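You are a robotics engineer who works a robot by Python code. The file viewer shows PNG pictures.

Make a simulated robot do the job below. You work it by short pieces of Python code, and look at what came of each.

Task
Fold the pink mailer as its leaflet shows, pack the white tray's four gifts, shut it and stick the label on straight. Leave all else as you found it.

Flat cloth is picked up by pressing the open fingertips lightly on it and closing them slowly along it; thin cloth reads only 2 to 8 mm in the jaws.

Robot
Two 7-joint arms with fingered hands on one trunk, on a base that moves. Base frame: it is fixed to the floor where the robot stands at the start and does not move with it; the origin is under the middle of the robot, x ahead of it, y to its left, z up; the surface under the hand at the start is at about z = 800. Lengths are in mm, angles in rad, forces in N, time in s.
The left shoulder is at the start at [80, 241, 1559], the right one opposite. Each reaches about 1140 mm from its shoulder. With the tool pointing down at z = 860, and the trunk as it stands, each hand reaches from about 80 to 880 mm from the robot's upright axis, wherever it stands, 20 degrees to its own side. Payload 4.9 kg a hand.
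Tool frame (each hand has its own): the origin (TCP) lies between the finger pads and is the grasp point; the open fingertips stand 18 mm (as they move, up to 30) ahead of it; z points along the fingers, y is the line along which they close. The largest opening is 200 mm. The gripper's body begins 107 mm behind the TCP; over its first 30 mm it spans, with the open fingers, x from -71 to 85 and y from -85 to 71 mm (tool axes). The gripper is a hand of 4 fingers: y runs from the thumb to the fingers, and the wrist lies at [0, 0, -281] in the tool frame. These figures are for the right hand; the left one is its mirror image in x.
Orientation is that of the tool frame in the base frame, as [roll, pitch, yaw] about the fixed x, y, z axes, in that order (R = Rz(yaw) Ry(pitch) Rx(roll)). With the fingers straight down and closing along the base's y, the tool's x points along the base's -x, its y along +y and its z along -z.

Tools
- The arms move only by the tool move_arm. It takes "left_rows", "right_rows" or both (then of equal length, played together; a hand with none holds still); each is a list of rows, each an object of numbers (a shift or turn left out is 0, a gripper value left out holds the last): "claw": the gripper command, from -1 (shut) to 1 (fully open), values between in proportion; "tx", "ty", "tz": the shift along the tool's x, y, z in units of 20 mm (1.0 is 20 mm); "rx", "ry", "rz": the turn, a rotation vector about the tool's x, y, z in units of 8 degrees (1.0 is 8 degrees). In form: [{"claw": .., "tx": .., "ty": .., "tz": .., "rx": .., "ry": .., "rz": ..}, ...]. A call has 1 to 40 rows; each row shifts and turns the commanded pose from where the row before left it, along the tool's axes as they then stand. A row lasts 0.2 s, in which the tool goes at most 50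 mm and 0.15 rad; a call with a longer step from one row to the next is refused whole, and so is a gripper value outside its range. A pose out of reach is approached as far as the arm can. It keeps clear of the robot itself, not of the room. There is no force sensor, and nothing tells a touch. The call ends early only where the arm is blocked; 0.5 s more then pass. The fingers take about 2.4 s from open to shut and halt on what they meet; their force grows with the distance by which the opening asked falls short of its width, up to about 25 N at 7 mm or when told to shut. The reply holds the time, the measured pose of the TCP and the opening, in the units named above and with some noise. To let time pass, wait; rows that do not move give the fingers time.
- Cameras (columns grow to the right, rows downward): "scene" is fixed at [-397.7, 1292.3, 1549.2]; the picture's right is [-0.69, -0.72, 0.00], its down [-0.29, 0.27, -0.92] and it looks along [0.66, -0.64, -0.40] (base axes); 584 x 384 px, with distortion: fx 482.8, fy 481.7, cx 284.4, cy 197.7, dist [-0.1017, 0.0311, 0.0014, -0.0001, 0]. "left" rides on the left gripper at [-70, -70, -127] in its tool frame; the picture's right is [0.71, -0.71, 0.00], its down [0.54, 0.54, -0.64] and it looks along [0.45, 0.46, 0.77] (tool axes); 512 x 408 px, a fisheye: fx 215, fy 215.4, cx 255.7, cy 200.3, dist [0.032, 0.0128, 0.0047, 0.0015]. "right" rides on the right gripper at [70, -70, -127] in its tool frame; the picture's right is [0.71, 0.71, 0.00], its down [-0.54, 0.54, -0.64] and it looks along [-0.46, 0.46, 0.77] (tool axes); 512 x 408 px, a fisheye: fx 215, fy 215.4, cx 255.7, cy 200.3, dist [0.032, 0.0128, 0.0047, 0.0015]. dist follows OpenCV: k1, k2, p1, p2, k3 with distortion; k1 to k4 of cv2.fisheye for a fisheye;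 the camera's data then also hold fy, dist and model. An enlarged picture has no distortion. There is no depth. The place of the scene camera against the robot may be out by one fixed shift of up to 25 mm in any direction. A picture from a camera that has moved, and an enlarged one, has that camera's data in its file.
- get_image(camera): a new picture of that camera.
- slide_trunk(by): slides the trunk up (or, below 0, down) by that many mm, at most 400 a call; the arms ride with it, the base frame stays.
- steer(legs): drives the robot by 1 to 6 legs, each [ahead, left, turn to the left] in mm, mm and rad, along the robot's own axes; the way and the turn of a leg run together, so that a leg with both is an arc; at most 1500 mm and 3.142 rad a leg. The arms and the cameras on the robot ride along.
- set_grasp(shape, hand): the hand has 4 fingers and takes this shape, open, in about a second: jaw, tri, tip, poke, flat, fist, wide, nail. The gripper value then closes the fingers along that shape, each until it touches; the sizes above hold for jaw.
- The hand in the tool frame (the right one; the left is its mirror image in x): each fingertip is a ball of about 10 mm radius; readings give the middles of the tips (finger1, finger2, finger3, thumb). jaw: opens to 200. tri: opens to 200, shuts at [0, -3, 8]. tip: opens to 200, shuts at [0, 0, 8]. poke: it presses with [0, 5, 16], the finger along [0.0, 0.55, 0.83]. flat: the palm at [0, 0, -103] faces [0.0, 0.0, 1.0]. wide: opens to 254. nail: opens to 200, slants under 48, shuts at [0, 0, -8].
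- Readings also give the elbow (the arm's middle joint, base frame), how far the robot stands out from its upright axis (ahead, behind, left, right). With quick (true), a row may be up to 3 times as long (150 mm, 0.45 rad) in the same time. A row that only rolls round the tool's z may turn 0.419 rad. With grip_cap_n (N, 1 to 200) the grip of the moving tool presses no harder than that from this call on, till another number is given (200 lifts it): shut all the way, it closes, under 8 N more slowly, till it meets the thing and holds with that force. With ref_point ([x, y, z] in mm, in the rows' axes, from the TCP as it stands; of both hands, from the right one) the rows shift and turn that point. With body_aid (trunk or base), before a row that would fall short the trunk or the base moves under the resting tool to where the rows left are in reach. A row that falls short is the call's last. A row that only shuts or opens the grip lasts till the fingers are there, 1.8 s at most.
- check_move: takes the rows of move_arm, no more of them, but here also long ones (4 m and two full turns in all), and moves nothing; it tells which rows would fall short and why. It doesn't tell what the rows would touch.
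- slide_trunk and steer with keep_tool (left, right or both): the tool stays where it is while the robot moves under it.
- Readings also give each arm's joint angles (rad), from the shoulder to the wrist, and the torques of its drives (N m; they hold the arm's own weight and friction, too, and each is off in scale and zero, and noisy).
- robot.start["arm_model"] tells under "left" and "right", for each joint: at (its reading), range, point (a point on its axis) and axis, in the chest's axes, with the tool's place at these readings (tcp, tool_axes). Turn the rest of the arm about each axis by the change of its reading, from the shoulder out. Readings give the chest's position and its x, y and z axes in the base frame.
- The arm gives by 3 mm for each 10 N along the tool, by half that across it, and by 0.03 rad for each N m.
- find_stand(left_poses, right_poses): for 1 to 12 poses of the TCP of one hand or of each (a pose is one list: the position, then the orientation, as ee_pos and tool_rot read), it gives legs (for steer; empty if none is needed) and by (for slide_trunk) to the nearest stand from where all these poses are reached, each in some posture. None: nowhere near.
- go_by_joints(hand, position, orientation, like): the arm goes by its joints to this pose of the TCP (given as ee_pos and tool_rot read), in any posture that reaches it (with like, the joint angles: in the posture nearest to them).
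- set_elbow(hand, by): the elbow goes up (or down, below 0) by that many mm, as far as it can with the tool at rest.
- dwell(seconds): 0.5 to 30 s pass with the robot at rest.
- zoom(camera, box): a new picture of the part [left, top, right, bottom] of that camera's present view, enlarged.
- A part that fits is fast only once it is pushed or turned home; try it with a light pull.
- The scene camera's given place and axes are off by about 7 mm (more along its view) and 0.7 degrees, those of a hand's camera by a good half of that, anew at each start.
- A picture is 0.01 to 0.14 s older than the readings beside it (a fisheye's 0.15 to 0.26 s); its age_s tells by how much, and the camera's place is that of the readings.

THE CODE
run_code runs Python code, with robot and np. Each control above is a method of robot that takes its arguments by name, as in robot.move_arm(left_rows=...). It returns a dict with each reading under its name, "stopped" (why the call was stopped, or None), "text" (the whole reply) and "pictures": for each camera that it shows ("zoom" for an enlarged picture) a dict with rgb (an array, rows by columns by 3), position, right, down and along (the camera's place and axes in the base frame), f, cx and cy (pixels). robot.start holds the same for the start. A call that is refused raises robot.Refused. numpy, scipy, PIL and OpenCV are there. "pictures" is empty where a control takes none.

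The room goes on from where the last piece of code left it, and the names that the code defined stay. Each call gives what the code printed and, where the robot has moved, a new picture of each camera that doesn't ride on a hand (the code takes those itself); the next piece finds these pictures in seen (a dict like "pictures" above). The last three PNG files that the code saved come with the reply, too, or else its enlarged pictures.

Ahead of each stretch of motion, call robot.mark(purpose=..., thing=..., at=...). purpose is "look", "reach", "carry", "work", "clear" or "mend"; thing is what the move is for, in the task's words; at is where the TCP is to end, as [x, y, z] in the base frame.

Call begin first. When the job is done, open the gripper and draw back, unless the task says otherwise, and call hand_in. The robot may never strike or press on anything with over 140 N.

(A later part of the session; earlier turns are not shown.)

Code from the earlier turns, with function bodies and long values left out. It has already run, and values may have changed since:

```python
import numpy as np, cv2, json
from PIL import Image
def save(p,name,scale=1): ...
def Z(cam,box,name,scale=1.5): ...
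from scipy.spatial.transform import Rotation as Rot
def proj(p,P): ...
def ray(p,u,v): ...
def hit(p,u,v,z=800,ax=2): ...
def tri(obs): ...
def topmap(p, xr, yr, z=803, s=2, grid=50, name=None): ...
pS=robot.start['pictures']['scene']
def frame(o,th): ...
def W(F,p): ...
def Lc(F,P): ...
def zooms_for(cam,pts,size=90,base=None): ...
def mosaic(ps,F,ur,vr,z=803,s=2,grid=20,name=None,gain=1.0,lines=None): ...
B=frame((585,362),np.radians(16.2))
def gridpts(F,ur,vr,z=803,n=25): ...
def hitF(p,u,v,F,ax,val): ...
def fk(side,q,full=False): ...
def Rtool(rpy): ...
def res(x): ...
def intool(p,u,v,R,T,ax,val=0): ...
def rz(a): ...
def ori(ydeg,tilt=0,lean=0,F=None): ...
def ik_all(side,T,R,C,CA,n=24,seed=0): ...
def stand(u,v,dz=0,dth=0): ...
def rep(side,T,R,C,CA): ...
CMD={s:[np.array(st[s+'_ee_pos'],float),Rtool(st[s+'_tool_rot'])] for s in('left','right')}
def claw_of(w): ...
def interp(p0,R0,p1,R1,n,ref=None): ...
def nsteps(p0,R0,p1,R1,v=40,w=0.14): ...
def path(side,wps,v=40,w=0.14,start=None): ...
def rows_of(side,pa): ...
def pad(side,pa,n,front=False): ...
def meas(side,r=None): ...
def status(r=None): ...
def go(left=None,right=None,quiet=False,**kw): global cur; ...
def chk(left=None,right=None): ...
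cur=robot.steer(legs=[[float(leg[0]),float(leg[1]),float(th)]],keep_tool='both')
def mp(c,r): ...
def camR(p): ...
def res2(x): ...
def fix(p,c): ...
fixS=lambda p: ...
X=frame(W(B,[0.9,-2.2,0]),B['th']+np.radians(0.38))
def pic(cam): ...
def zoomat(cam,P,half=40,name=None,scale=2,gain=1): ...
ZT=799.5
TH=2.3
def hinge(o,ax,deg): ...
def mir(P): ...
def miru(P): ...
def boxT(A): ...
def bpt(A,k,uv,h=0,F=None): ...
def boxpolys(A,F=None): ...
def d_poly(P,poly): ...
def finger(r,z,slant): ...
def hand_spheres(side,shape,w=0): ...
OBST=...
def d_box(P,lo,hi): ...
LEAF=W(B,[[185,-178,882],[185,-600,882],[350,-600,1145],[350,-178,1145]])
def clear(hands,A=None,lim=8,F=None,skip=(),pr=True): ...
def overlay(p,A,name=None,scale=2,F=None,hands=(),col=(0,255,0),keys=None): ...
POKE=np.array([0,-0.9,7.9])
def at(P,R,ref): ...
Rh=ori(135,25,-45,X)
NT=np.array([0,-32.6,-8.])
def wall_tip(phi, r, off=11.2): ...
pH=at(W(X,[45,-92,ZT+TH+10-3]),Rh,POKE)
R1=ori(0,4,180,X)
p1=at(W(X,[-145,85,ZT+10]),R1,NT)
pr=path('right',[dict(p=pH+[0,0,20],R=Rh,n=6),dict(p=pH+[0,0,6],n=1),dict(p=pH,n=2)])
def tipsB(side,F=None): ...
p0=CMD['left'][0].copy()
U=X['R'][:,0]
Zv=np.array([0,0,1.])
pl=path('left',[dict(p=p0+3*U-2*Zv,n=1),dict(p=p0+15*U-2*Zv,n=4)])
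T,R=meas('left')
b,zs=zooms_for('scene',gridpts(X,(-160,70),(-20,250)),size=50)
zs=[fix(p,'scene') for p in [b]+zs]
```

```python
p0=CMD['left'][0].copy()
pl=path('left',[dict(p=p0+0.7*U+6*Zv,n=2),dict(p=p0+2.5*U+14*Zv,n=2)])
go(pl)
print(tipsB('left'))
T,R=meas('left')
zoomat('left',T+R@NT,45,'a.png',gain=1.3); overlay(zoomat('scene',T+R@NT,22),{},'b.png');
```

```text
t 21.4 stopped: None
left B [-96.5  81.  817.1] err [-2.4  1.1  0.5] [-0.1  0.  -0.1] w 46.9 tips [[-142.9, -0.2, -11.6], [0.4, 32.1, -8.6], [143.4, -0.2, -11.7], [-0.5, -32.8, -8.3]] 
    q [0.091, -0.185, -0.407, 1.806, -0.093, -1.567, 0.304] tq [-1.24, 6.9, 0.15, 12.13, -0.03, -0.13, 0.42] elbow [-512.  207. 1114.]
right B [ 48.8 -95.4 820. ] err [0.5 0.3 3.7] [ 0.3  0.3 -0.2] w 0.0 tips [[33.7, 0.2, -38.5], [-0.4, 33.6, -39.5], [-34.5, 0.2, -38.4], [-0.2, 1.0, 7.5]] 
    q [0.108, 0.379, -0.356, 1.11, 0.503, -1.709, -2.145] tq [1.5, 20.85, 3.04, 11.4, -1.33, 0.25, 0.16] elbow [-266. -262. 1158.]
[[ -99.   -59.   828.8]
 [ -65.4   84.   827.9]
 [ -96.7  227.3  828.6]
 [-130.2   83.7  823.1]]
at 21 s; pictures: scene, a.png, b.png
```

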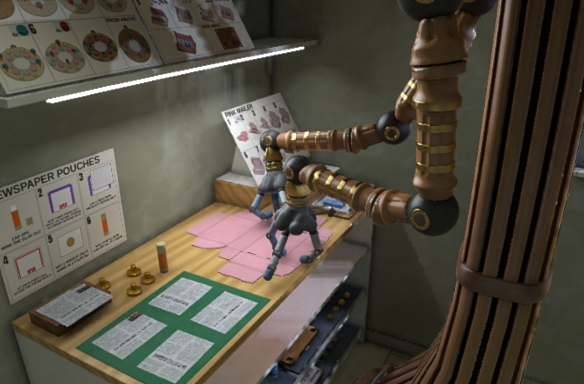

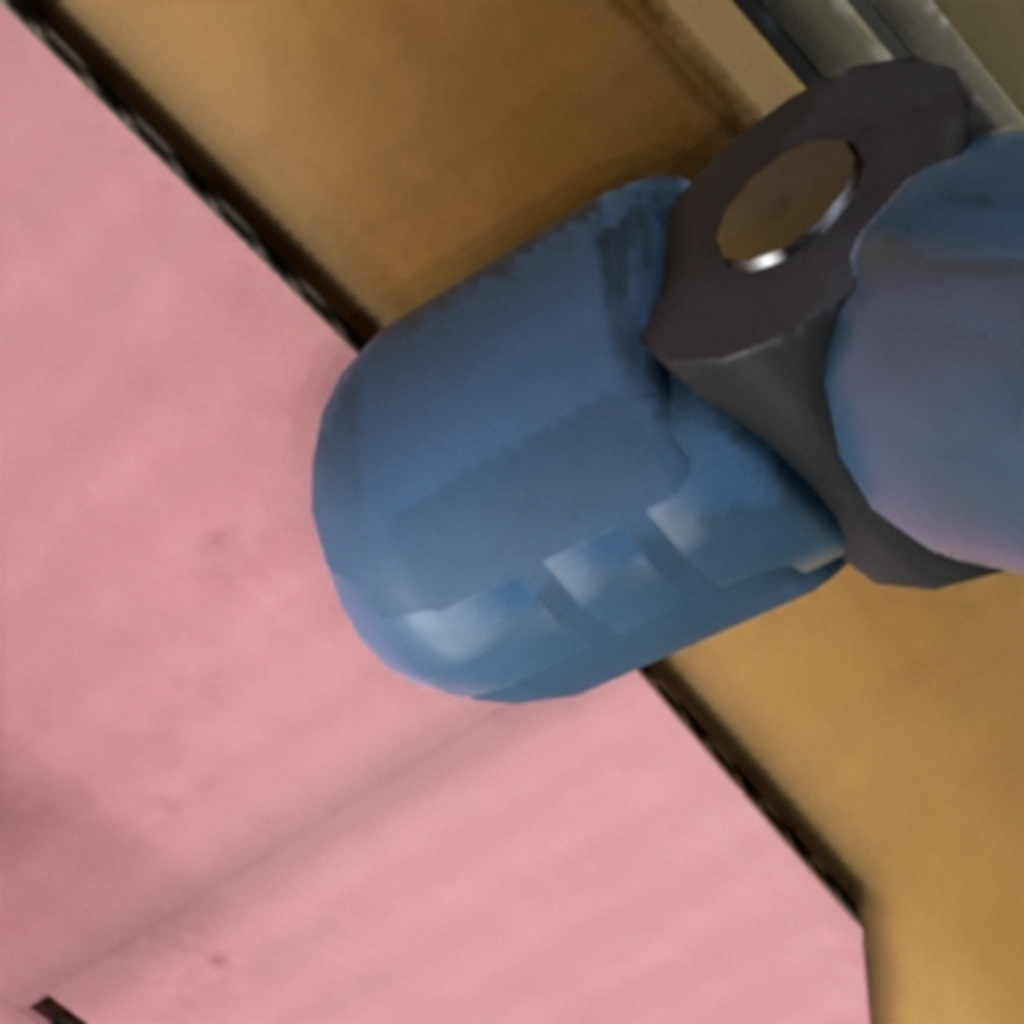

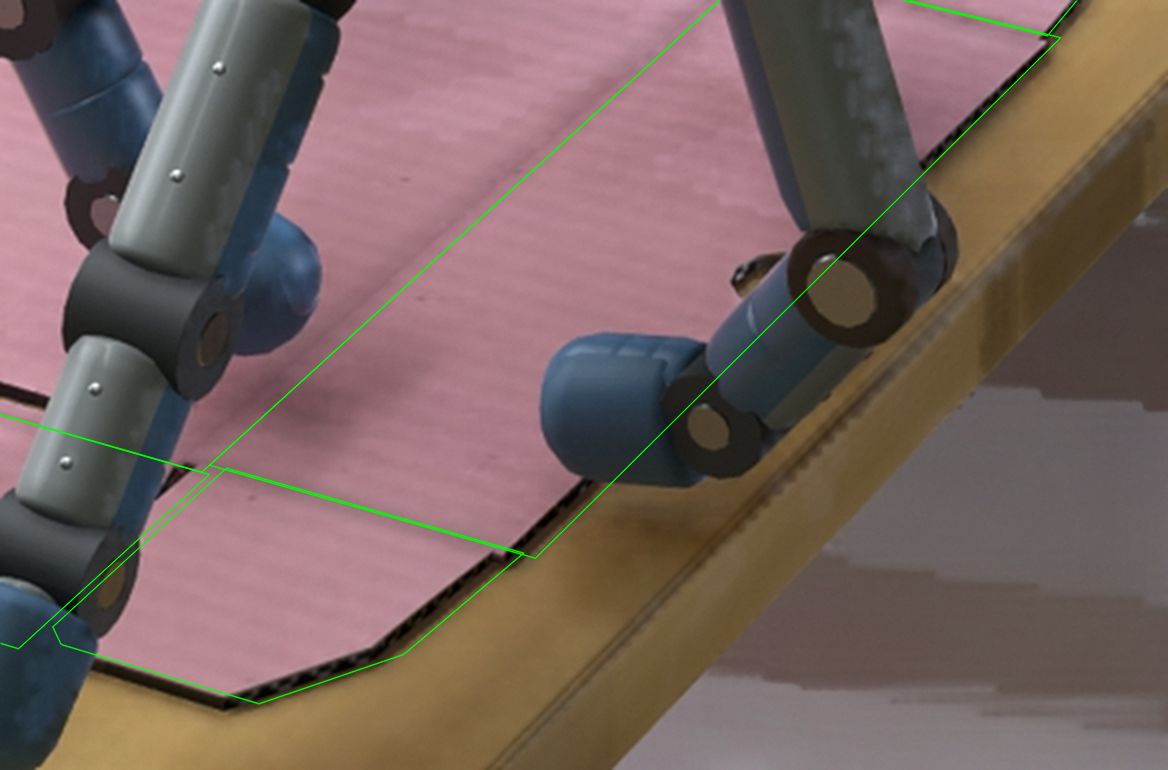

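```python
def spl(side,f): 
    s=(1 if f=='f1' else -1)*(1 if side=='right' else -1); return np.array([s*144.5,0,-12.])
def aim(side,f,az,tilt=0,roll=0,F=None):
    """splayed finger f points outward toward azimuth az; tilt>0 makes it steeper (wrist leans toward az); roll>0 leans the wrist toward az+90"""
    F=F or X; s=np.sign(spl(side,f)[0]); R=ori(az-90*s,tilt,az,F)
    a=F['R']@np.array([np.cos(np.radians(az)),np.sin(np.radians(az)),0])
    return Rot.from_rotvec(-a*np.radians(roll)).as_matrix()@R
LF1=spl('left','f1')
Rp=aim('left','f1',-50,12); pp=at(W(X,[10,75,ZT+TH+10-3.5]),Rp,LF1)
p0,R0=CMD['left']
pl=path('left',[dict(p=pp+[0,0,18],R=Rp,n=7,ref=LF1,g=0),dict(p=pp+[0,0,5],n=1),dict(p=pp,n=2)])
pl=[(p+np.array([0,0,12*np.sin(np.pi*min(i+1,7)/7)]),R,g) for i,(p,R,g) in enumerate(pl)]
for p,R,g in pl: clear([('left','nail',30,p,R),('right','poke',0,*CMD['right'])],{},lim=4)
chk(pl)
```

```text
[(-3.0, 'r:th.tip', 'base'), (-0.7, 'r:th.tip', 'table')]
[(-3.0, 'r:th.tip', 'base'), (-0.7, 'r:th.tip', 'table')]
[(-3.0, 'r:th.tip', 'base'), (-0.7, 'r:th.tip', 'table')]
[(-3.0, 'r:th.tip', 'base'), (-0.7, 'r:th.tip', 'table')]
[(-3.0, 'r:th.tip', 'base'), (-0.7, 'r:th.tip', 'table')]
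[(-3.0, 'r:th.tip', 'base'), (-0.7, 'r:th.tip', 'table')]
[(-3.0, 'r:th.tip', 'base'), (-0.7, 'r:th.tip', 'table')]
[(-3.0, 'r:th.tip', 'base'), (-0.7, 'r:th.tip', 'table'), (1.4, 'l:f1.tip', 'base'), (3.7, 'l:f1.tip', 'table')]
[(-3.0, 'r:th.tip', 'base'), (-1.1, 'l:f1.tip', 'base'), (-0.7, 'r:th.tip', 'table'), (1.2, 'l:f1.tip', 'table')]
[(-3.6, 'l:f1.tip', 'base'), (-3.0, 'r:th.tip', 'base'), (-1.3, 'l:f1.tip', 'table'), (-0.7, 'r:th.tip', 'table')]
every row is in reach
left fingertips at the last pose, as now bent (base frame): [[572.0, 436.0, 809.0], [472.0, 541.0, 835.0], [339.0, 590.0, 867.0], [437.0, 486.0, 835.0]]
at 21 s; pictures: scene
```

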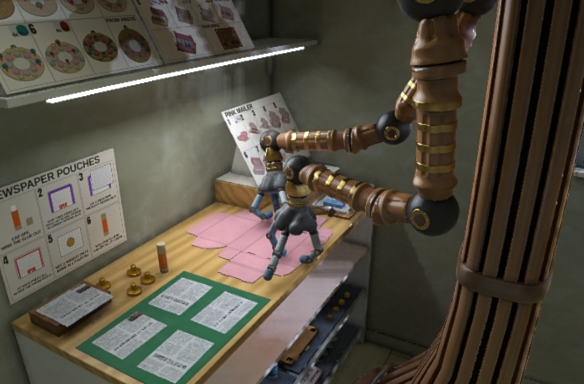

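```python
robot.mark(purpose='reach',thing='pink mailer',at=list(pp))
pl=[(p,R,claw_of(10) if g is not None else None) for p,R,g in pl]
go(pl); print(tipsB('left')[0],tipsB('right')[3])
robot.mark(purpose='carry',thing='pink mailer',at=list(pp-33*U))
go(path('left',[dict(p=CMD['left'][0]-34*U,n=4)]),path('right',[dict(p=CMD['right'][0]-30*U,n=4)]))
print(tipsB('left')[0],tipsB('right')[3])
def smap(ur=(-260,330),vr=(-270,270),name='a.png',s=2,F=None,z=801.7,cam='scene',size=64,gain=1.0):
    b,zs=zooms_for(cam,gridpts(F or B,ur,vr,z=z),size=size); zs=[fix(p,cam) for p in [b]+zs]
    return mosaic(zs,F or B,ur,vr,z=z,s=s,grid=20,name=name,gain=gain)
smap(ur=(-200,330));
```

```text
t 23.7 stopped: None
left B [-83.  182.6 827. ] err [-0.2  0.2  0.4] [-0.4 -0.   0.1] w 10.3 tips [[-146.4, -0.1, -14.5], [0.1, 15.7, -7.7], [145.9, -0.5, -12.5], [0.6, -15.2, -7.8]] 
    q [0.194, -0.063, -0.375, 1.716, -0.152, -1.813, 0.866] tq [-0.7, 9.89, 1.4, 11.88, -0.13, -0.52, 0.28] elbow [-454.  217. 1111.]
right B [ 47.9 -95.9 820.4] err [-0.4 -0.2  4.1] [ 0.3  0.2 -0.1] w 0.0 tips [[33.7, 0.2, -38.5], [-0.4, 33.6, -39.5], [-34.5, 0.2, -38.4], [-0.1, -0.2, 7.8]] 
    q [0.108, 0.379, -0.356, 1.112, 0.503, -1.71, -2.145] tq [1.57, 21.49, 2.8, 10.38, -1.53, 0.67, 0.13] elbow [-268. -261. 1159.]
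[ 11.5  73.3 811.5] [ 44.2 -91.6 813.3]
t 25.1 stopped: None
left B [-116.6  183.5  827.1] err [0.2 1.3 0.5] [-0.5 -0.1  0.1] w 10.3 tips [[-145.6, -0.1, -12.7], [0.1, 15.7, -7.7], [145.9, -0.5, -12.5], [0.6, -15.2, -7.8]] 
    q [0.194, -0.145, -0.361, 1.791, -0.182, -1.806, 0.846] tq [-1.99, 6.31, 0.47, 11.8, -0.31, -0.58, 0.37] elbow [-492.  209. 1112.]
right B [ 22.7 -96.1 821.4] err [ 4.4 -0.3  5.1] [ 0.1 -0.1 -0. ] w 0.0 tips [[33.7, 0.2, -38.5], [-0.4, 33.6, -39.5], [-34.5, 0.2, -38.4], [0.5, -0.4, 9.0]] 
    q [0.133, 0.304, -0.361, 1.223, 0.475, -1.747, -2.138] tq [-1.15, 13.25, 0.51, 8.24, -0.71, -0.95, 0.13] elbow [-299. -260. 1142.]
[-22.9  75.3 810.5] [ 18.4 -92.  813.1]
at 25 s; pictures: scene, a.png
```

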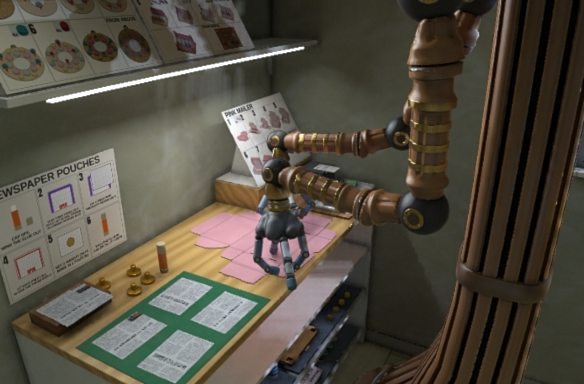

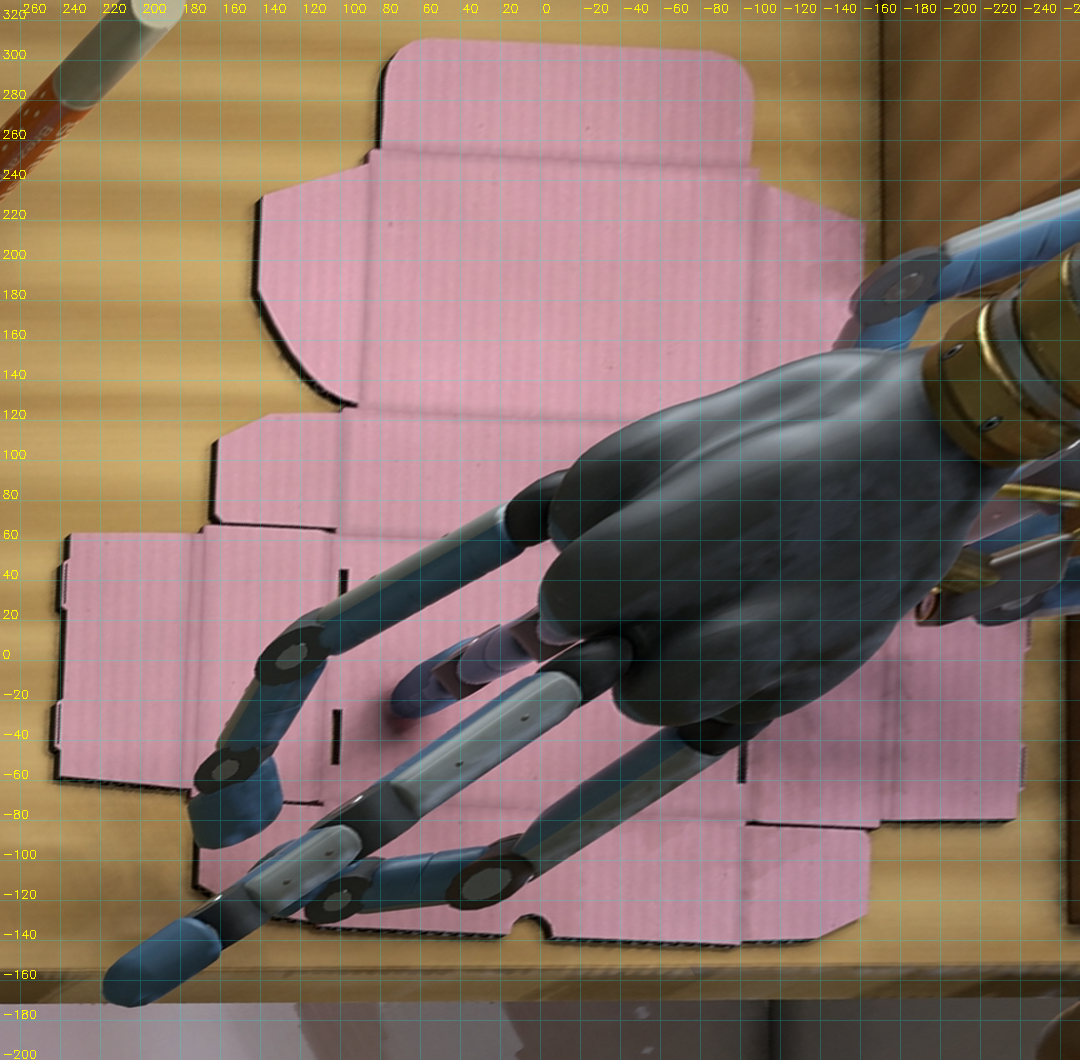

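```python
RF1=spl('right','f1')
Rq=aim('right','f1',100,22); pq=at(W(X,[15,-75,ZT+TH+10-6]),Rq,RF1)
p0,R0=CMD['right']
pr=path('right',[dict(p=p0+22*Zv,n=1),dict(p=pq+50*Zv,R=Rq,w=0.145)])
for p,R,g in pr[::3]+pr[-1:]: clear([('left','nail',10,*CMD['left']),('right','poke',0,p,R)],{},lim=6,skip=('table',))
clear([('left','nail',10,*CMD['left']),('right','tip',200,*pr[-1][:2])],{},lim=20)
clear([('left','nail',10,*CMD['left']),('right','tip',10,pq,Rq)],{},lim=20)
chk(None,pr); print(len(pr))
```

```text
[(-3.6, 'l:f1.tip', 'base')]
[(-3.6, 'l:f1.tip', 'base')]
[(-3.6, 'l:f1.tip', 'base')]
[(-3.6, 'l:f1.tip', 'base')]
[(-3.6, 'l:f1.tip', 'base')]
[(-3.6, 'l:f1.tip', 'base')]
[(-3.6, 'l:f1.tip', 'base')]
[(-3.6, 'l:f1.tip', 'base'), (-1.3, 'l:f1.tip', 'table')]
[(-6.2, 'r:f1.tip', 'base'), (-3.9, 'r:f1.tip', 'table'), (-3.6, 'l:f1.tip', 'base'), (-1.3, 'l:f1.tip', 'table')]
every row is in reach
right fingertips at the last pose, as now bent (base frame): [[663.0, 209.0, 923.0], [707.0, 196.0, 936.0], [691.0, 153.0, 948.0], [685.0, 165.0, 891.0]]
17
at 25 s; pictures: scene
```

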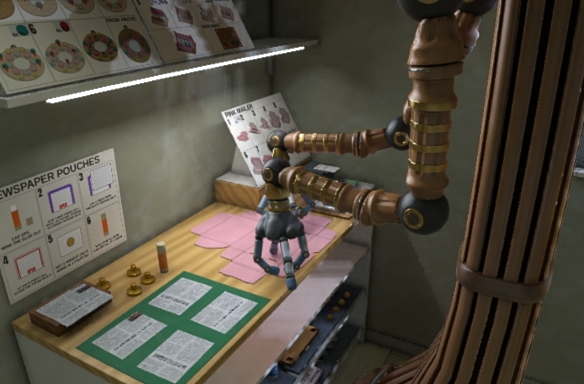

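```python
robot.mark(purpose='mend',thing='pink mailer',at=list(pq))
go(None,pr,quiet=True)
cur=robot.set_grasp(shape='tip',hand='right')
go(pad('left',path('left',[dict(p=CMD['left'][0]-4*Zv,n=2)]),6,front=True),path('right',[dict(p=pq+10*Zv,n=3,g=10),dict(p=pq,n=3)]))
print(tipsB('left')[0],tipsB('right')[0])
robot.mark(purpose='carry',thing='pink mailer',at=list(pq-14*U))
go(path('left',[dict(p=CMD['left'][0]-22*U,n=3)]),path('right',[dict(p=CMD['right'][0]-15*U,n=3)]))
print(tipsB('left')[0],tipsB('right')[0])
smap(ur=(-200,330));
```

```text
t 32.3 stopped: None
left B [-117.5  182.5  823.9] err [-0.8  0.3  1.3] [-0.8 -0.4  0.1] w 10.3 tips [[-150.4, 0.0, -17.0], [0.1, 15.7, -7.7], [145.9, -0.5, -12.5], [0.6, -15.2, -7.8]] 
    q [0.195, -0.148, -0.358, 1.784, -0.178, -1.792, 0.845] tq [-2.16, 7.76, 0.19, 10.97, -0.26, -0.39, 0.39] elbow [-491.  209. 1111.]
right B [  40.  -213.5  851.9] err [-1.3 -0.2  3.1] [0.8 0.2 0. ] w 101.8 tips [[146.3, 1.8, -13.2], [0.0, 54.3, 7.8], [-146.4, 0.1, -13.0], [-0.3, -68.0, 7.4]] 
    q [0.007, 0.122, -0.318, 1.541, -0.328, -1.696, 0.089] tq [0.38, 14.99, 1.12, 13.5, -1.02, -0.33, 0.03] elbow [-378. -241. 1119.]
[-20.1  70.1 811.6] [ 14.9 -72.2 811.4]
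t 33.5 stopped: None
left B [-138.6  183.6  824.4] err [0.2 1.5 1.8] [-0.7 -0.3  0.1] w 10.3 tips [[-149.5, 0.0, -15.6], [0.1, 15.7, -7.7], [145.9, -0.5, -12.5], [0.6, -15.2, -7.8]] 
    q [0.192, -0.199, -0.349, 1.829, -0.197, -1.789, 0.836] tq [-0.45, 4.78, 0.86, 10.82, -0.62, -0.92, 0.29] elbow [-518.  205. 1113.]
right B [  25.1 -213.9  850. ] err [-1.2 -0.5  1.2] [ 0.9  0.1 -0. ] w 15.4 tips [[147.2, 1.2, -13.9], [-0.3, 16.2, 7.6], [-146.4, 0.1, -13.0], [0.0, -19.8, 8.3]] 
    q [0.009, 0.089, -0.318, 1.58, -0.34, -1.702, 0.089] tq [0.31, 15.39, 1.45, 13.26, -1.43, -0.57, -0.02] elbow [-389. -239. 1119.]
[-41.9  72.1 810.6] [ -0.6 -71.5 809.9]
at 33 s; pictures: scene, a.png
```

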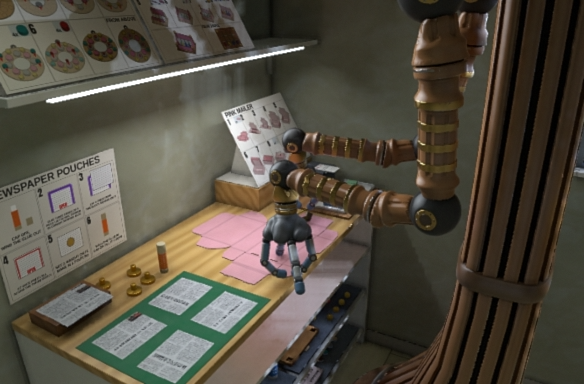

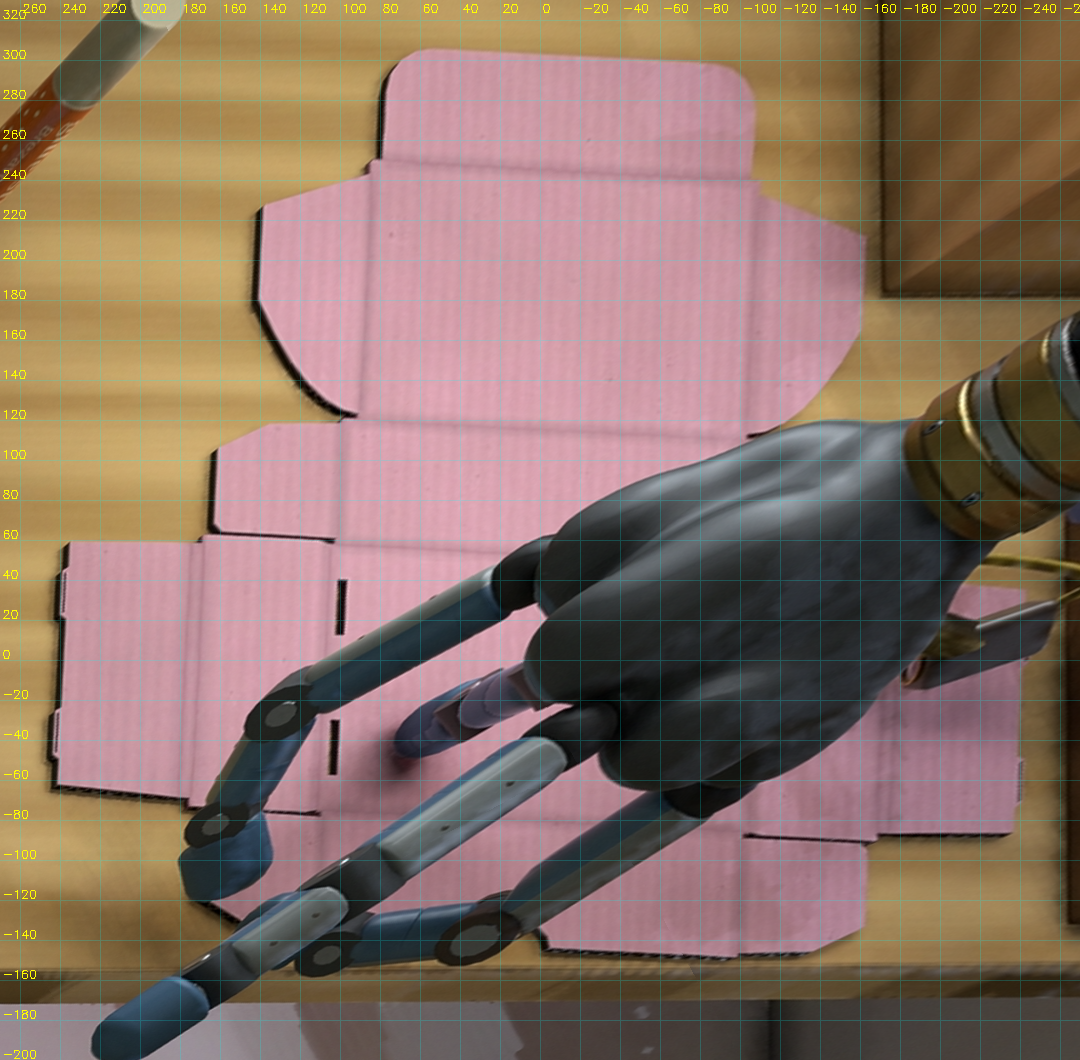

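```python
X=frame(W(B,[-14.4,0.4,0]),B['th']-np.radians(2.7))
RL1=aim('left','f1',-60,24,F=B); RR1=aim('right','f1',100,28,F=B)
tl=W(X,[78,208,808.3]); tr=W(X,[78,-208,808.3]); print(Lc(B,tl),Lc(B,tr))
def hop(side,ref,t1,R1,h=20,n=6,down=2):
    p0,R0=CMD[side]; t0=p0+R0@ref
    return path(side,[dict(p=at(t0+h*Zv*0.8,R0,ref),n=1),dict(p=at(t1+h*Zv*0.7,R1,ref),R=R1,ref=ref,n=n),dict(p=at(t1,R1,ref),n=down)])
pl=hop('left',LF1,tl,RL1); pr=hop('right',RF1,tr,RR1)
for a,b in list(zip(pl,pr))[::2]: clear([('left','nail',10,a[0],a[1]),('right','tip',10,b[0],b[1])],{},lim=10)
chk(pl,pr)
g=fixS(pS); print('glue base',hitF(g,164,271,B,2,ZT),'top',hitF(g,161.5,243,B,0,hitF(g,164,271,B,2,ZT)[0]))
```

```text
[ 73.31155199 204.49479084 808.3       ] [  53.7152685  -211.04339715  808.3       ]
[(8.4, 'l:f1.tip', 'base'), (9.8, 'r:f1.tip', 'base')]
[(9.0, 'l:f1.tip', 'oL'), (10.0, 'r:f1.tip', 'oR')]
[(9.7, 'l:f1.tip', 'oL')]
[]
[(-1.4, 'l:f1.tip', 'table'), (-1.4, 'r:f1.tip', 'table'), (6.3, 'r:f1.tip', 'iR'), (6.7, 'l:f1.tip', 'iL')]
every row is in reach
left fingertips at the last pose, as now bent (base frame): [[601.0, 576.0, 811.0], [511.0, 683.0, 864.0], [406.0, 763.0, 928.0], [490.0, 661.0, 864.0]]
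right fingertips at the last pose, as now bent (base frame): [[694.0, 177.0, 809.0], [770.0, 58.0, 859.0], [808.0, -56.0, 946.0], [738.0, 42.0, 859.0]]
glue base [206.27707594 309.67336546 799.5       ] top [206.27707594 305.64093223 890.33421995]
at 33 s; pictures: scene
```

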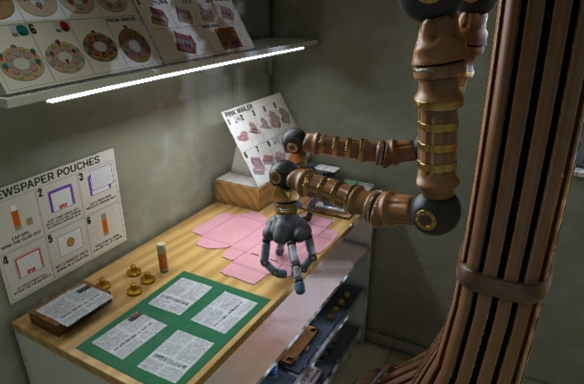

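```python
OBST['glue']=([192,295,800],[222,325,895])
robot.mark(purpose='reach',thing='pink mailer',at=list(pl[-1][0]))
go(pl,pr); print(tipsB('left',B)[0],tipsB('right',B)[0])
Ub=B['R'][:,0]; Vb=B['R'][:,1]
robot.mark(purpose='carry',thing='pink mailer',at=list(CMD['left'][0]-40*Ub))
go(path('left',[dict(p=CMD['left'][0]-40*Ub,n=5)]),path('right',[dict(p=CMD['right'][0]-20.4*Ub,n=5)]))
print(tipsB('left',B)[0],tipsB('right',B)[0])
smap(ur=(-200,330));
```

```text
t 35.8 stopped: None
left B [  3.2 325.2 857.2] err [-1.7  2.2  1.1] [-0.2 -0.1  0.2] w 10.3 tips [[-144.1, -0.2, -11.2], [0.1, 15.7, -7.7], [145.9, -0.5, -12.5], [0.6, -15.2, -7.8]] 
    q [0.229, 0.164, -0.272, 1.496, -0.319, -1.864, 0.503] tq [-1.45, 18.35, 1.77, 12.59, -0.76, -0.52, 0.31] elbow [-357.  246. 1124.]
right B [  77.  -342.7  865.5] err [ 0.2 -0.5 -0. ] [0.2 0.3 0.3] w 10.6 tips [[146.2, -0.4, -13.6], [-0.4, 15.4, 8.3], [-146.4, 0.1, -13.0], [0.4, -15.1, 7.9]] 
    q [0.126, 0.15, -0.234, 1.508, -0.45, -1.613, -0.103] tq [1.1, 18.6, 1.77, 15.6, -1.54, -0.03, 0.13] elbow [-359. -256. 1122.]
[ 71.5 207.3 809.2] [  52.2 -209.3  809.5]
t 37.1 stopped: None
left B [-36.6 324.4 858.5] err [-1.4  1.3  2.4] [-0.2 -0.2  0.2] w 10.3 tips [[-147.2, 0.3, -13.9], [0.1, 15.7, -7.7], [145.9, -0.5, -12.5], [0.6, -15.2, -7.8]] 
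    q [0.243, 0.068, -0.264, 1.609, -0.349, -1.873, 0.476] tq [-1.31, 15.85, 1.32, 11.36, -0.87, -0.78, 0.41] elbow [-398.  233. 1117.]
right B [  56.1 -341.8  865.8] err [-0.4  0.4  0.3] [0.3 0.1 0.2] w 10.6 tips [[146.2, -0.4, -13.6], [-0.4, 15.4, 8.3], [-146.4, 0.1, -13.0], [0.4, -15.1, 7.9]] 
    q [0.131, 0.103, -0.23, 1.564, -0.461, -1.618, -0.112] tq [0.09, 18.46, 1.31, 14.82, -1.65, -0.17, 0.14] elbow [-384. -254. 1118.]
[ 34.5 203.3 812.2] [  31.6 -208.2  809.9]
at 37 s; pictures: scene, a.png
```

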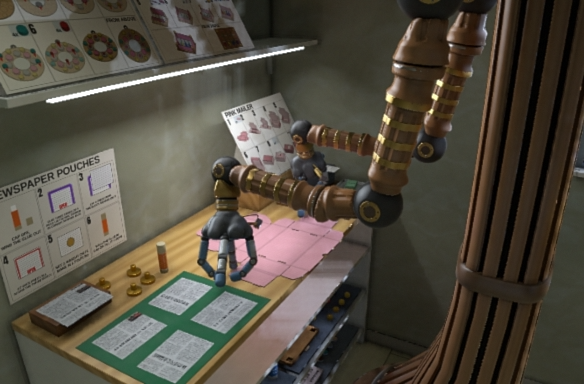

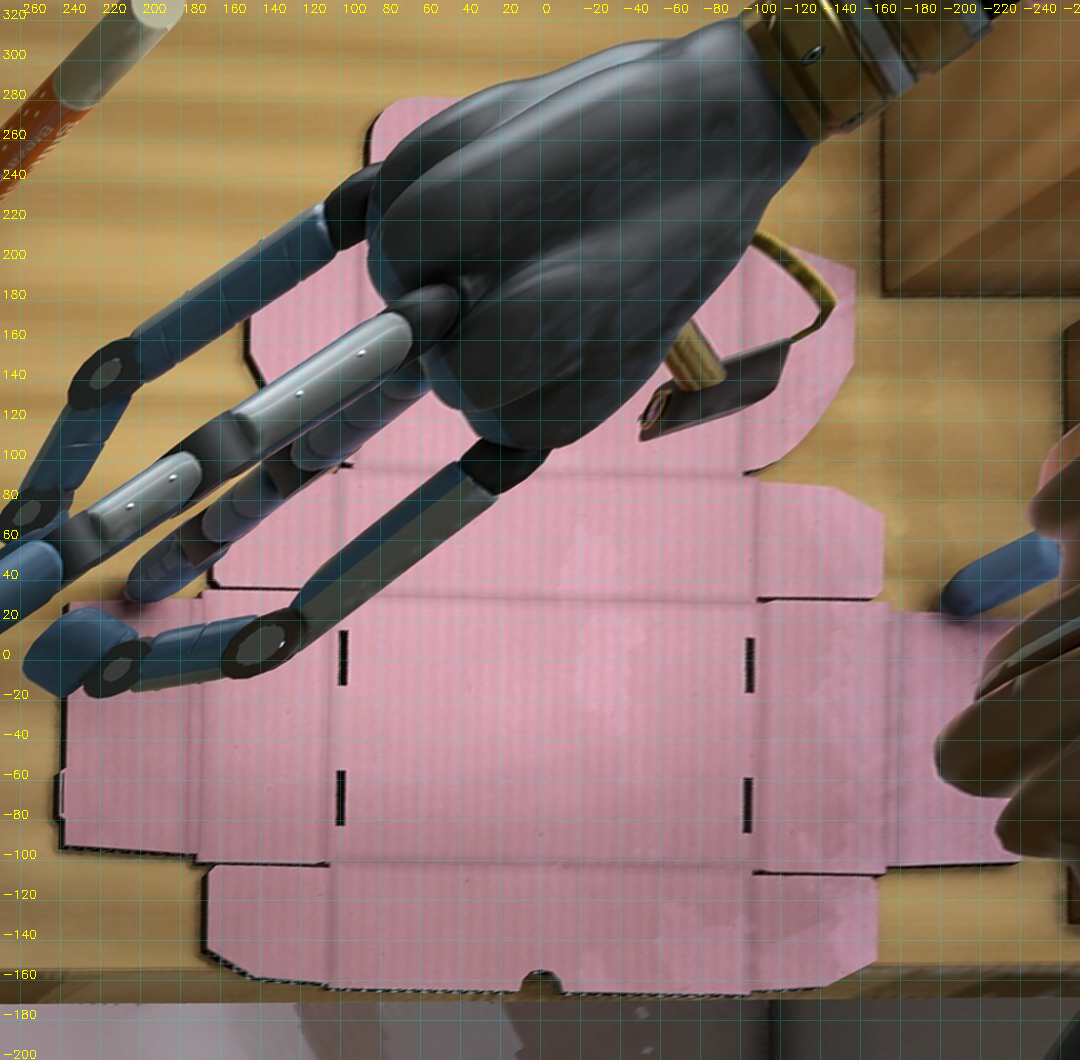

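```python
RL2=aim('left','f1',-105,28,F=B)
t=W(B,[42,208,807.3])
robot.mark(purpose='mend',thing='pink mailer',at=list(at(t,RL2,LF1)))
pl=path('left',[dict(p=at(t+3*Zv,RL2,LF1),R=RL2,ref=LF1,n=6),dict(p=at(t,RL2,LF1),n=1)])
for p,R,g in pl[::3]: clear([('left','nail',10,p,R)],None,lim=25)
go(pl); print(tipsB('left',B)[0],tipsB('right',B)[0])
robot.mark(purpose='carry',thing='pink mailer',at=list(CMD['left'][0]-25*Ub))
go(path('left',[dict(p=CMD['left'][0]-26*Ub,n=5)]),path('right',[dict(p=CMD['right'][0]-15*Ub-1*Zv,n=5)]))
print(tipsB('left',B)[0],tipsB('right',B)[0])
smap(ur=(-200,330));
```

```text
[(-1.1, 'l:f1.tip', 'table')]
[(-0.1, 'l:f1.tip', 'table')]
[(-2.4, 'l:f1.tip', 'table')]
t 38.8 stopped: None
left B [ 75.6 337.9 864.7] err [-0.9  1.3  0.2] [-0.3  0.1 -0.1] w 10.4 tips [[-145.7, -0.2, -12.6], [0.1, 15.7, -7.7], [145.9, -0.5, -12.5], [0.6, -15.2, -7.8]] 
    q [0.253, 0.119, -0.321, 1.548, -0.436, -1.559, -0.211] tq [-0.6, 16.97, 2.4, 12.58, -1.03, 0.01, 0.37] elbow [-379.  239. 1119.]
right B [  55.  -343.2  866. ] err [-1.4 -0.9  0.5] [0.2 0.2 0.3] w 10.6 tips [[146.2, -0.4, -13.6], [-0.4, 15.4, 8.3], [-146.4, 0.1, -13.0], [0.4, -15.1, 7.9]] 
    q [0.131, 0.101, -0.23, 1.567, -0.463, -1.618, -0.113] tq [0.22, 17.93, 1.43, 14.74, -1.71, -0.06, 0.17] elbow [-386. -257. 1117.]
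[ 40.1 207.8 808.2] [  30.3 -209.8  809.9]
t 40.3 stopped: None
left B [ 50.  337.8 865.5] err [-0.5  1.1  1. ] [-0.3  0.1 -0. ] w 10.4 tips [[-147.1, 0.6, -13.8], [0.1, 15.7, -7.7], [145.9, -0.5, -12.5], [0.6, -15.2, -7.8]] 
    q [0.262, 0.058, -0.314, 1.618, -0.456, -1.56, -0.229] tq [-1.47, 15.48, 1.18, 12.44, -1.22, -0.1, 0.34] elbow [-400.  234. 1114.]
right B [  40.5 -342.3  865.3] err [-0.9 -0.1  0.8] [0.3 0.1 0.1] w 10.6 tips [[146.2, -0.4, -13.6], [-0.4, 15.4, 8.3], [-146.4, 0.1, -13.0], [0.4, -15.1, 7.9]] 
    q [0.133, 0.066, -0.229, 1.606, -0.468, -1.62, -0.117] tq [0.75, 16.86, 1.54, 14.9, -1.43, -0.28, 0.11] elbow [-400. -250. 1114.]
[ 15.2 205.6 809.4] [  16.3 -208.7  809.3]
at 40 s; pictures: scene, a.png
```

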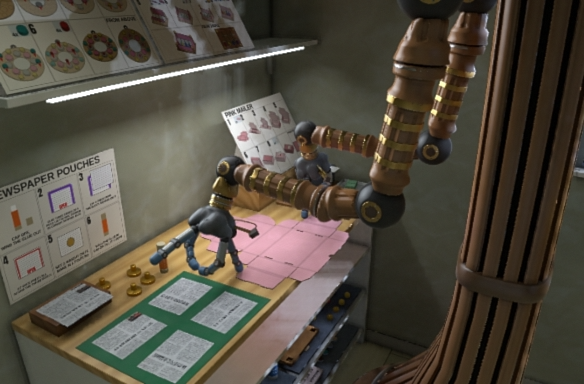

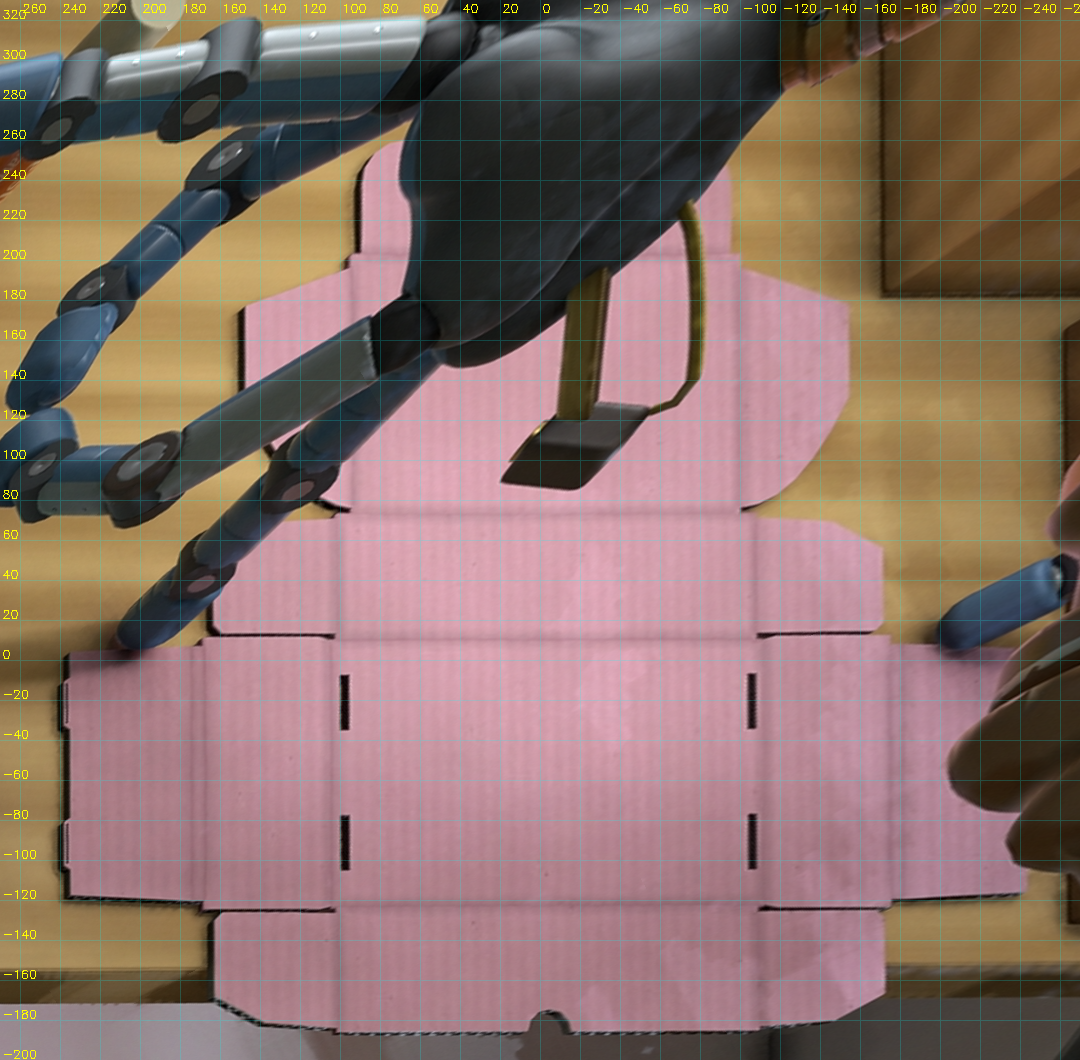

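```python
robot.mark(purpose='carry',thing='pink mailer',at=list(CMD['left'][0]-64*Ub))
before=dict(cur)
cur=robot.steer(legs=[[-64,0,0]])
print(cur['robot x, y, heading'],before['robot x, y, heading'])
def ride(b,a):
    x0,y0,h0=b['robot x, y, heading']; x1,y1,h1=a['robot x, y, heading']; Rz=rz(np.degrees(h1-h0))
    for s in CMD: CMD[s]=[Rz@(CMD[s][0]-[x0,y0,0])+[x1,y1,0],Rz@CMD[s][1]]
ride(before,cur); status(); print(tipsB('left',B)[0],tipsB('right',B)[0])
smap(ur=(-270,260));
```

```text
[-3.9, 180.0, 0.282] [58.6, 196.7, 0.282]
t 43.6 stopped: None
left B [-15.1 338.1 864.9] err [-0.9  0.   0.4] [-0.3  0.1 -0.1] w 10.4 tips [[-147.1, 0.6, -13.8], [0.1, 15.7, -7.7], [145.9, -0.5, -12.5], [0.6, -15.2, -7.8]] 
    q [0.264, 0.059, -0.312, 1.616, -0.452, -1.56, -0.23] tq [-1.62, 15.42, 1.74, 12.44, -1.14, 0.07, 0.45] elbow [-464.  236. 1117.]
right B [ -25.3 -343.   865.8] err [-2.1 -2.1  1.3] [0.5 0.3 0.3] w 10.6 tips [[143.4, -0.1, -10.9], [-0.4, 15.4, 8.3], [-146.4, 0.1, -13.0], [0.4, -15.1, 7.9]] 
    q [0.134, 0.066, -0.229, 1.606, -0.464, -1.621, -0.122] tq [0.82, 16.98, 1.63, 14.79, -1.69, -0.11, 0.15] elbow [-462. -253. 1113.]
[-50.1 206.  808.8] [ -49.2 -212.9  809.2]
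at 44 s; pictures: scene, a.png
```

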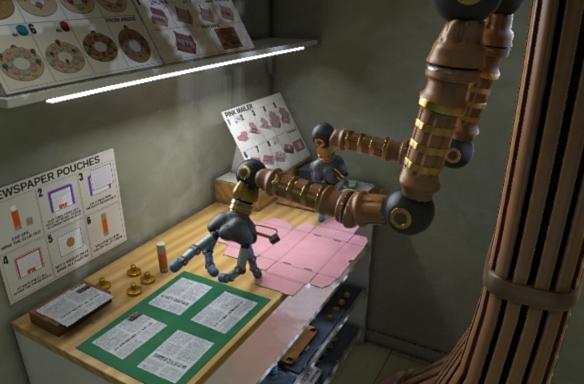

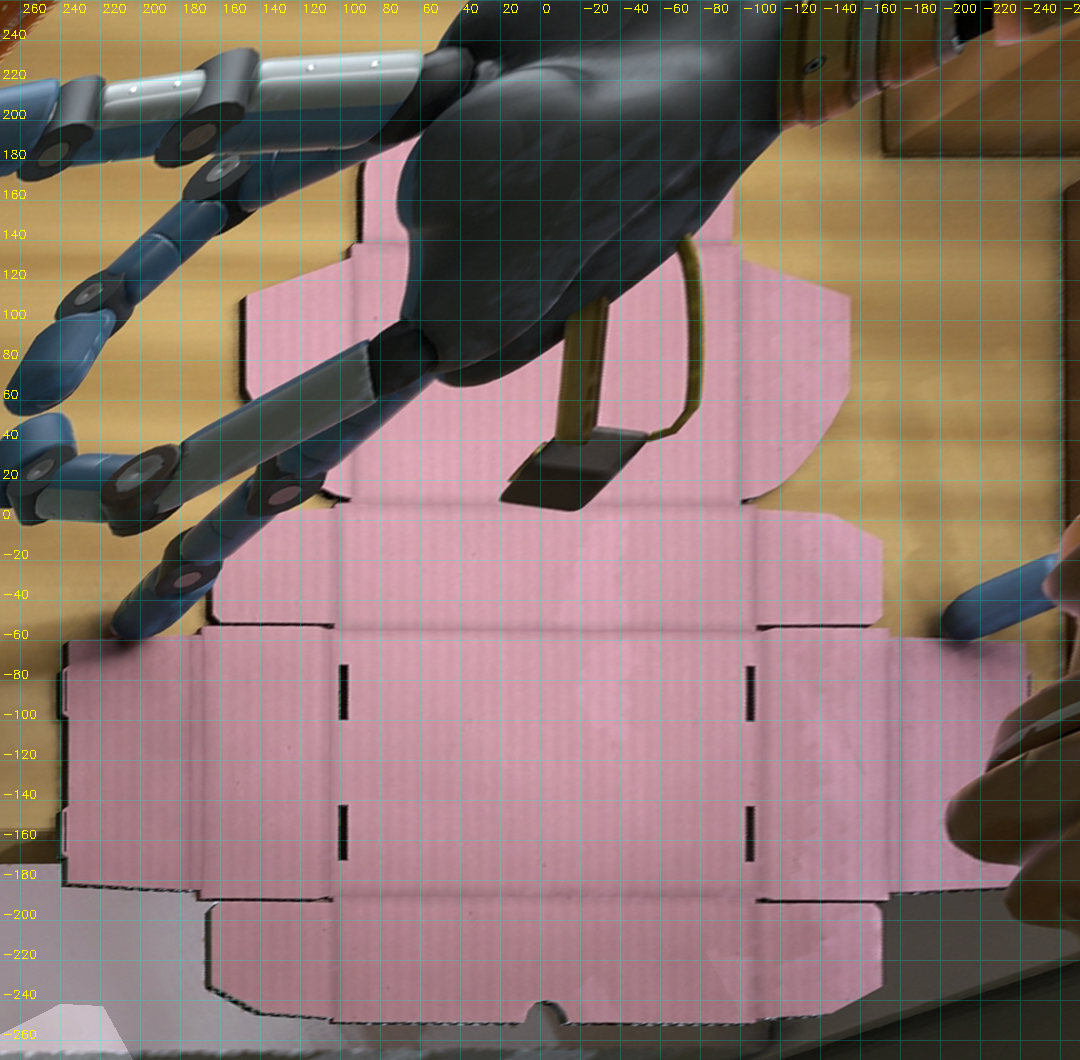

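```python
X=frame(W(B,[-121.3,-3.5,0]),B['th']-np.radians(0.15))
b,zs=zooms_for('scene',LEAF.mean(0)+np.array([[a*Vb+c*Zv] for a in np.linspace(-230,230,8) for c in np.linspace(-170,170,8)]).reshape(-1,3),size=56)
zs=[fix(p,'scene') for p in [b]+zs]
# rectify the leaflet plane
g=zs[0]
c0=hitF(g,254.6,178.3,B,2,884); c1=hitF(g,307,150,B,2,884); c2=hitF(g,221.5,111.5,B,1,c0[1]); print(c0,c1,c2)
e1=np.array([0,-1.,0]); e2=c2-c0; Hh=np.linalg.norm(e2); e2/=Hh
a,bb=np.meshgrid(np.arange(-10,450,1/3),np.arange(Hh+10,-10,-1/3)); P=W(B,c0+a[...,None]*e1+bb[...,None]*e2)
im=np.zeros(a.shape+(3,),np.uint8); best=np.full(a.shape,-1e9)
for p in zs:
    uv=np.nan_to_num(proj(p,P),nan=-99).astype(np.float32); H_,W_=p['rgb'].shape[:2]
    m=np.minimum(np.minimum(uv[...,0],W_-1-uv[...,0]),np.minimum(uv[...,1],H_-1-uv[...,1])); sc=np.where(m>0,m+(1000 if 'dist' not in p else 0),-1e9)
    w=cv2.remap(p['rgb'],uv[...,0],uv[...,1],cv2.INTER_CUBIC); sel=sc>best; im[sel]=w[sel]; best=np.maximum(best,sc)
Image.fromarray(np.clip(im*1.3,0,255).astype(np.uint8)).save('a.png')
```

```text
[ 265.39859589 -271.47699623  884.        ] [ 254.78064165 -689.7523862   884.        ] [ 406.38300957 -271.47699623 1130.14020159]
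at 44 s; pictures: a.png
```

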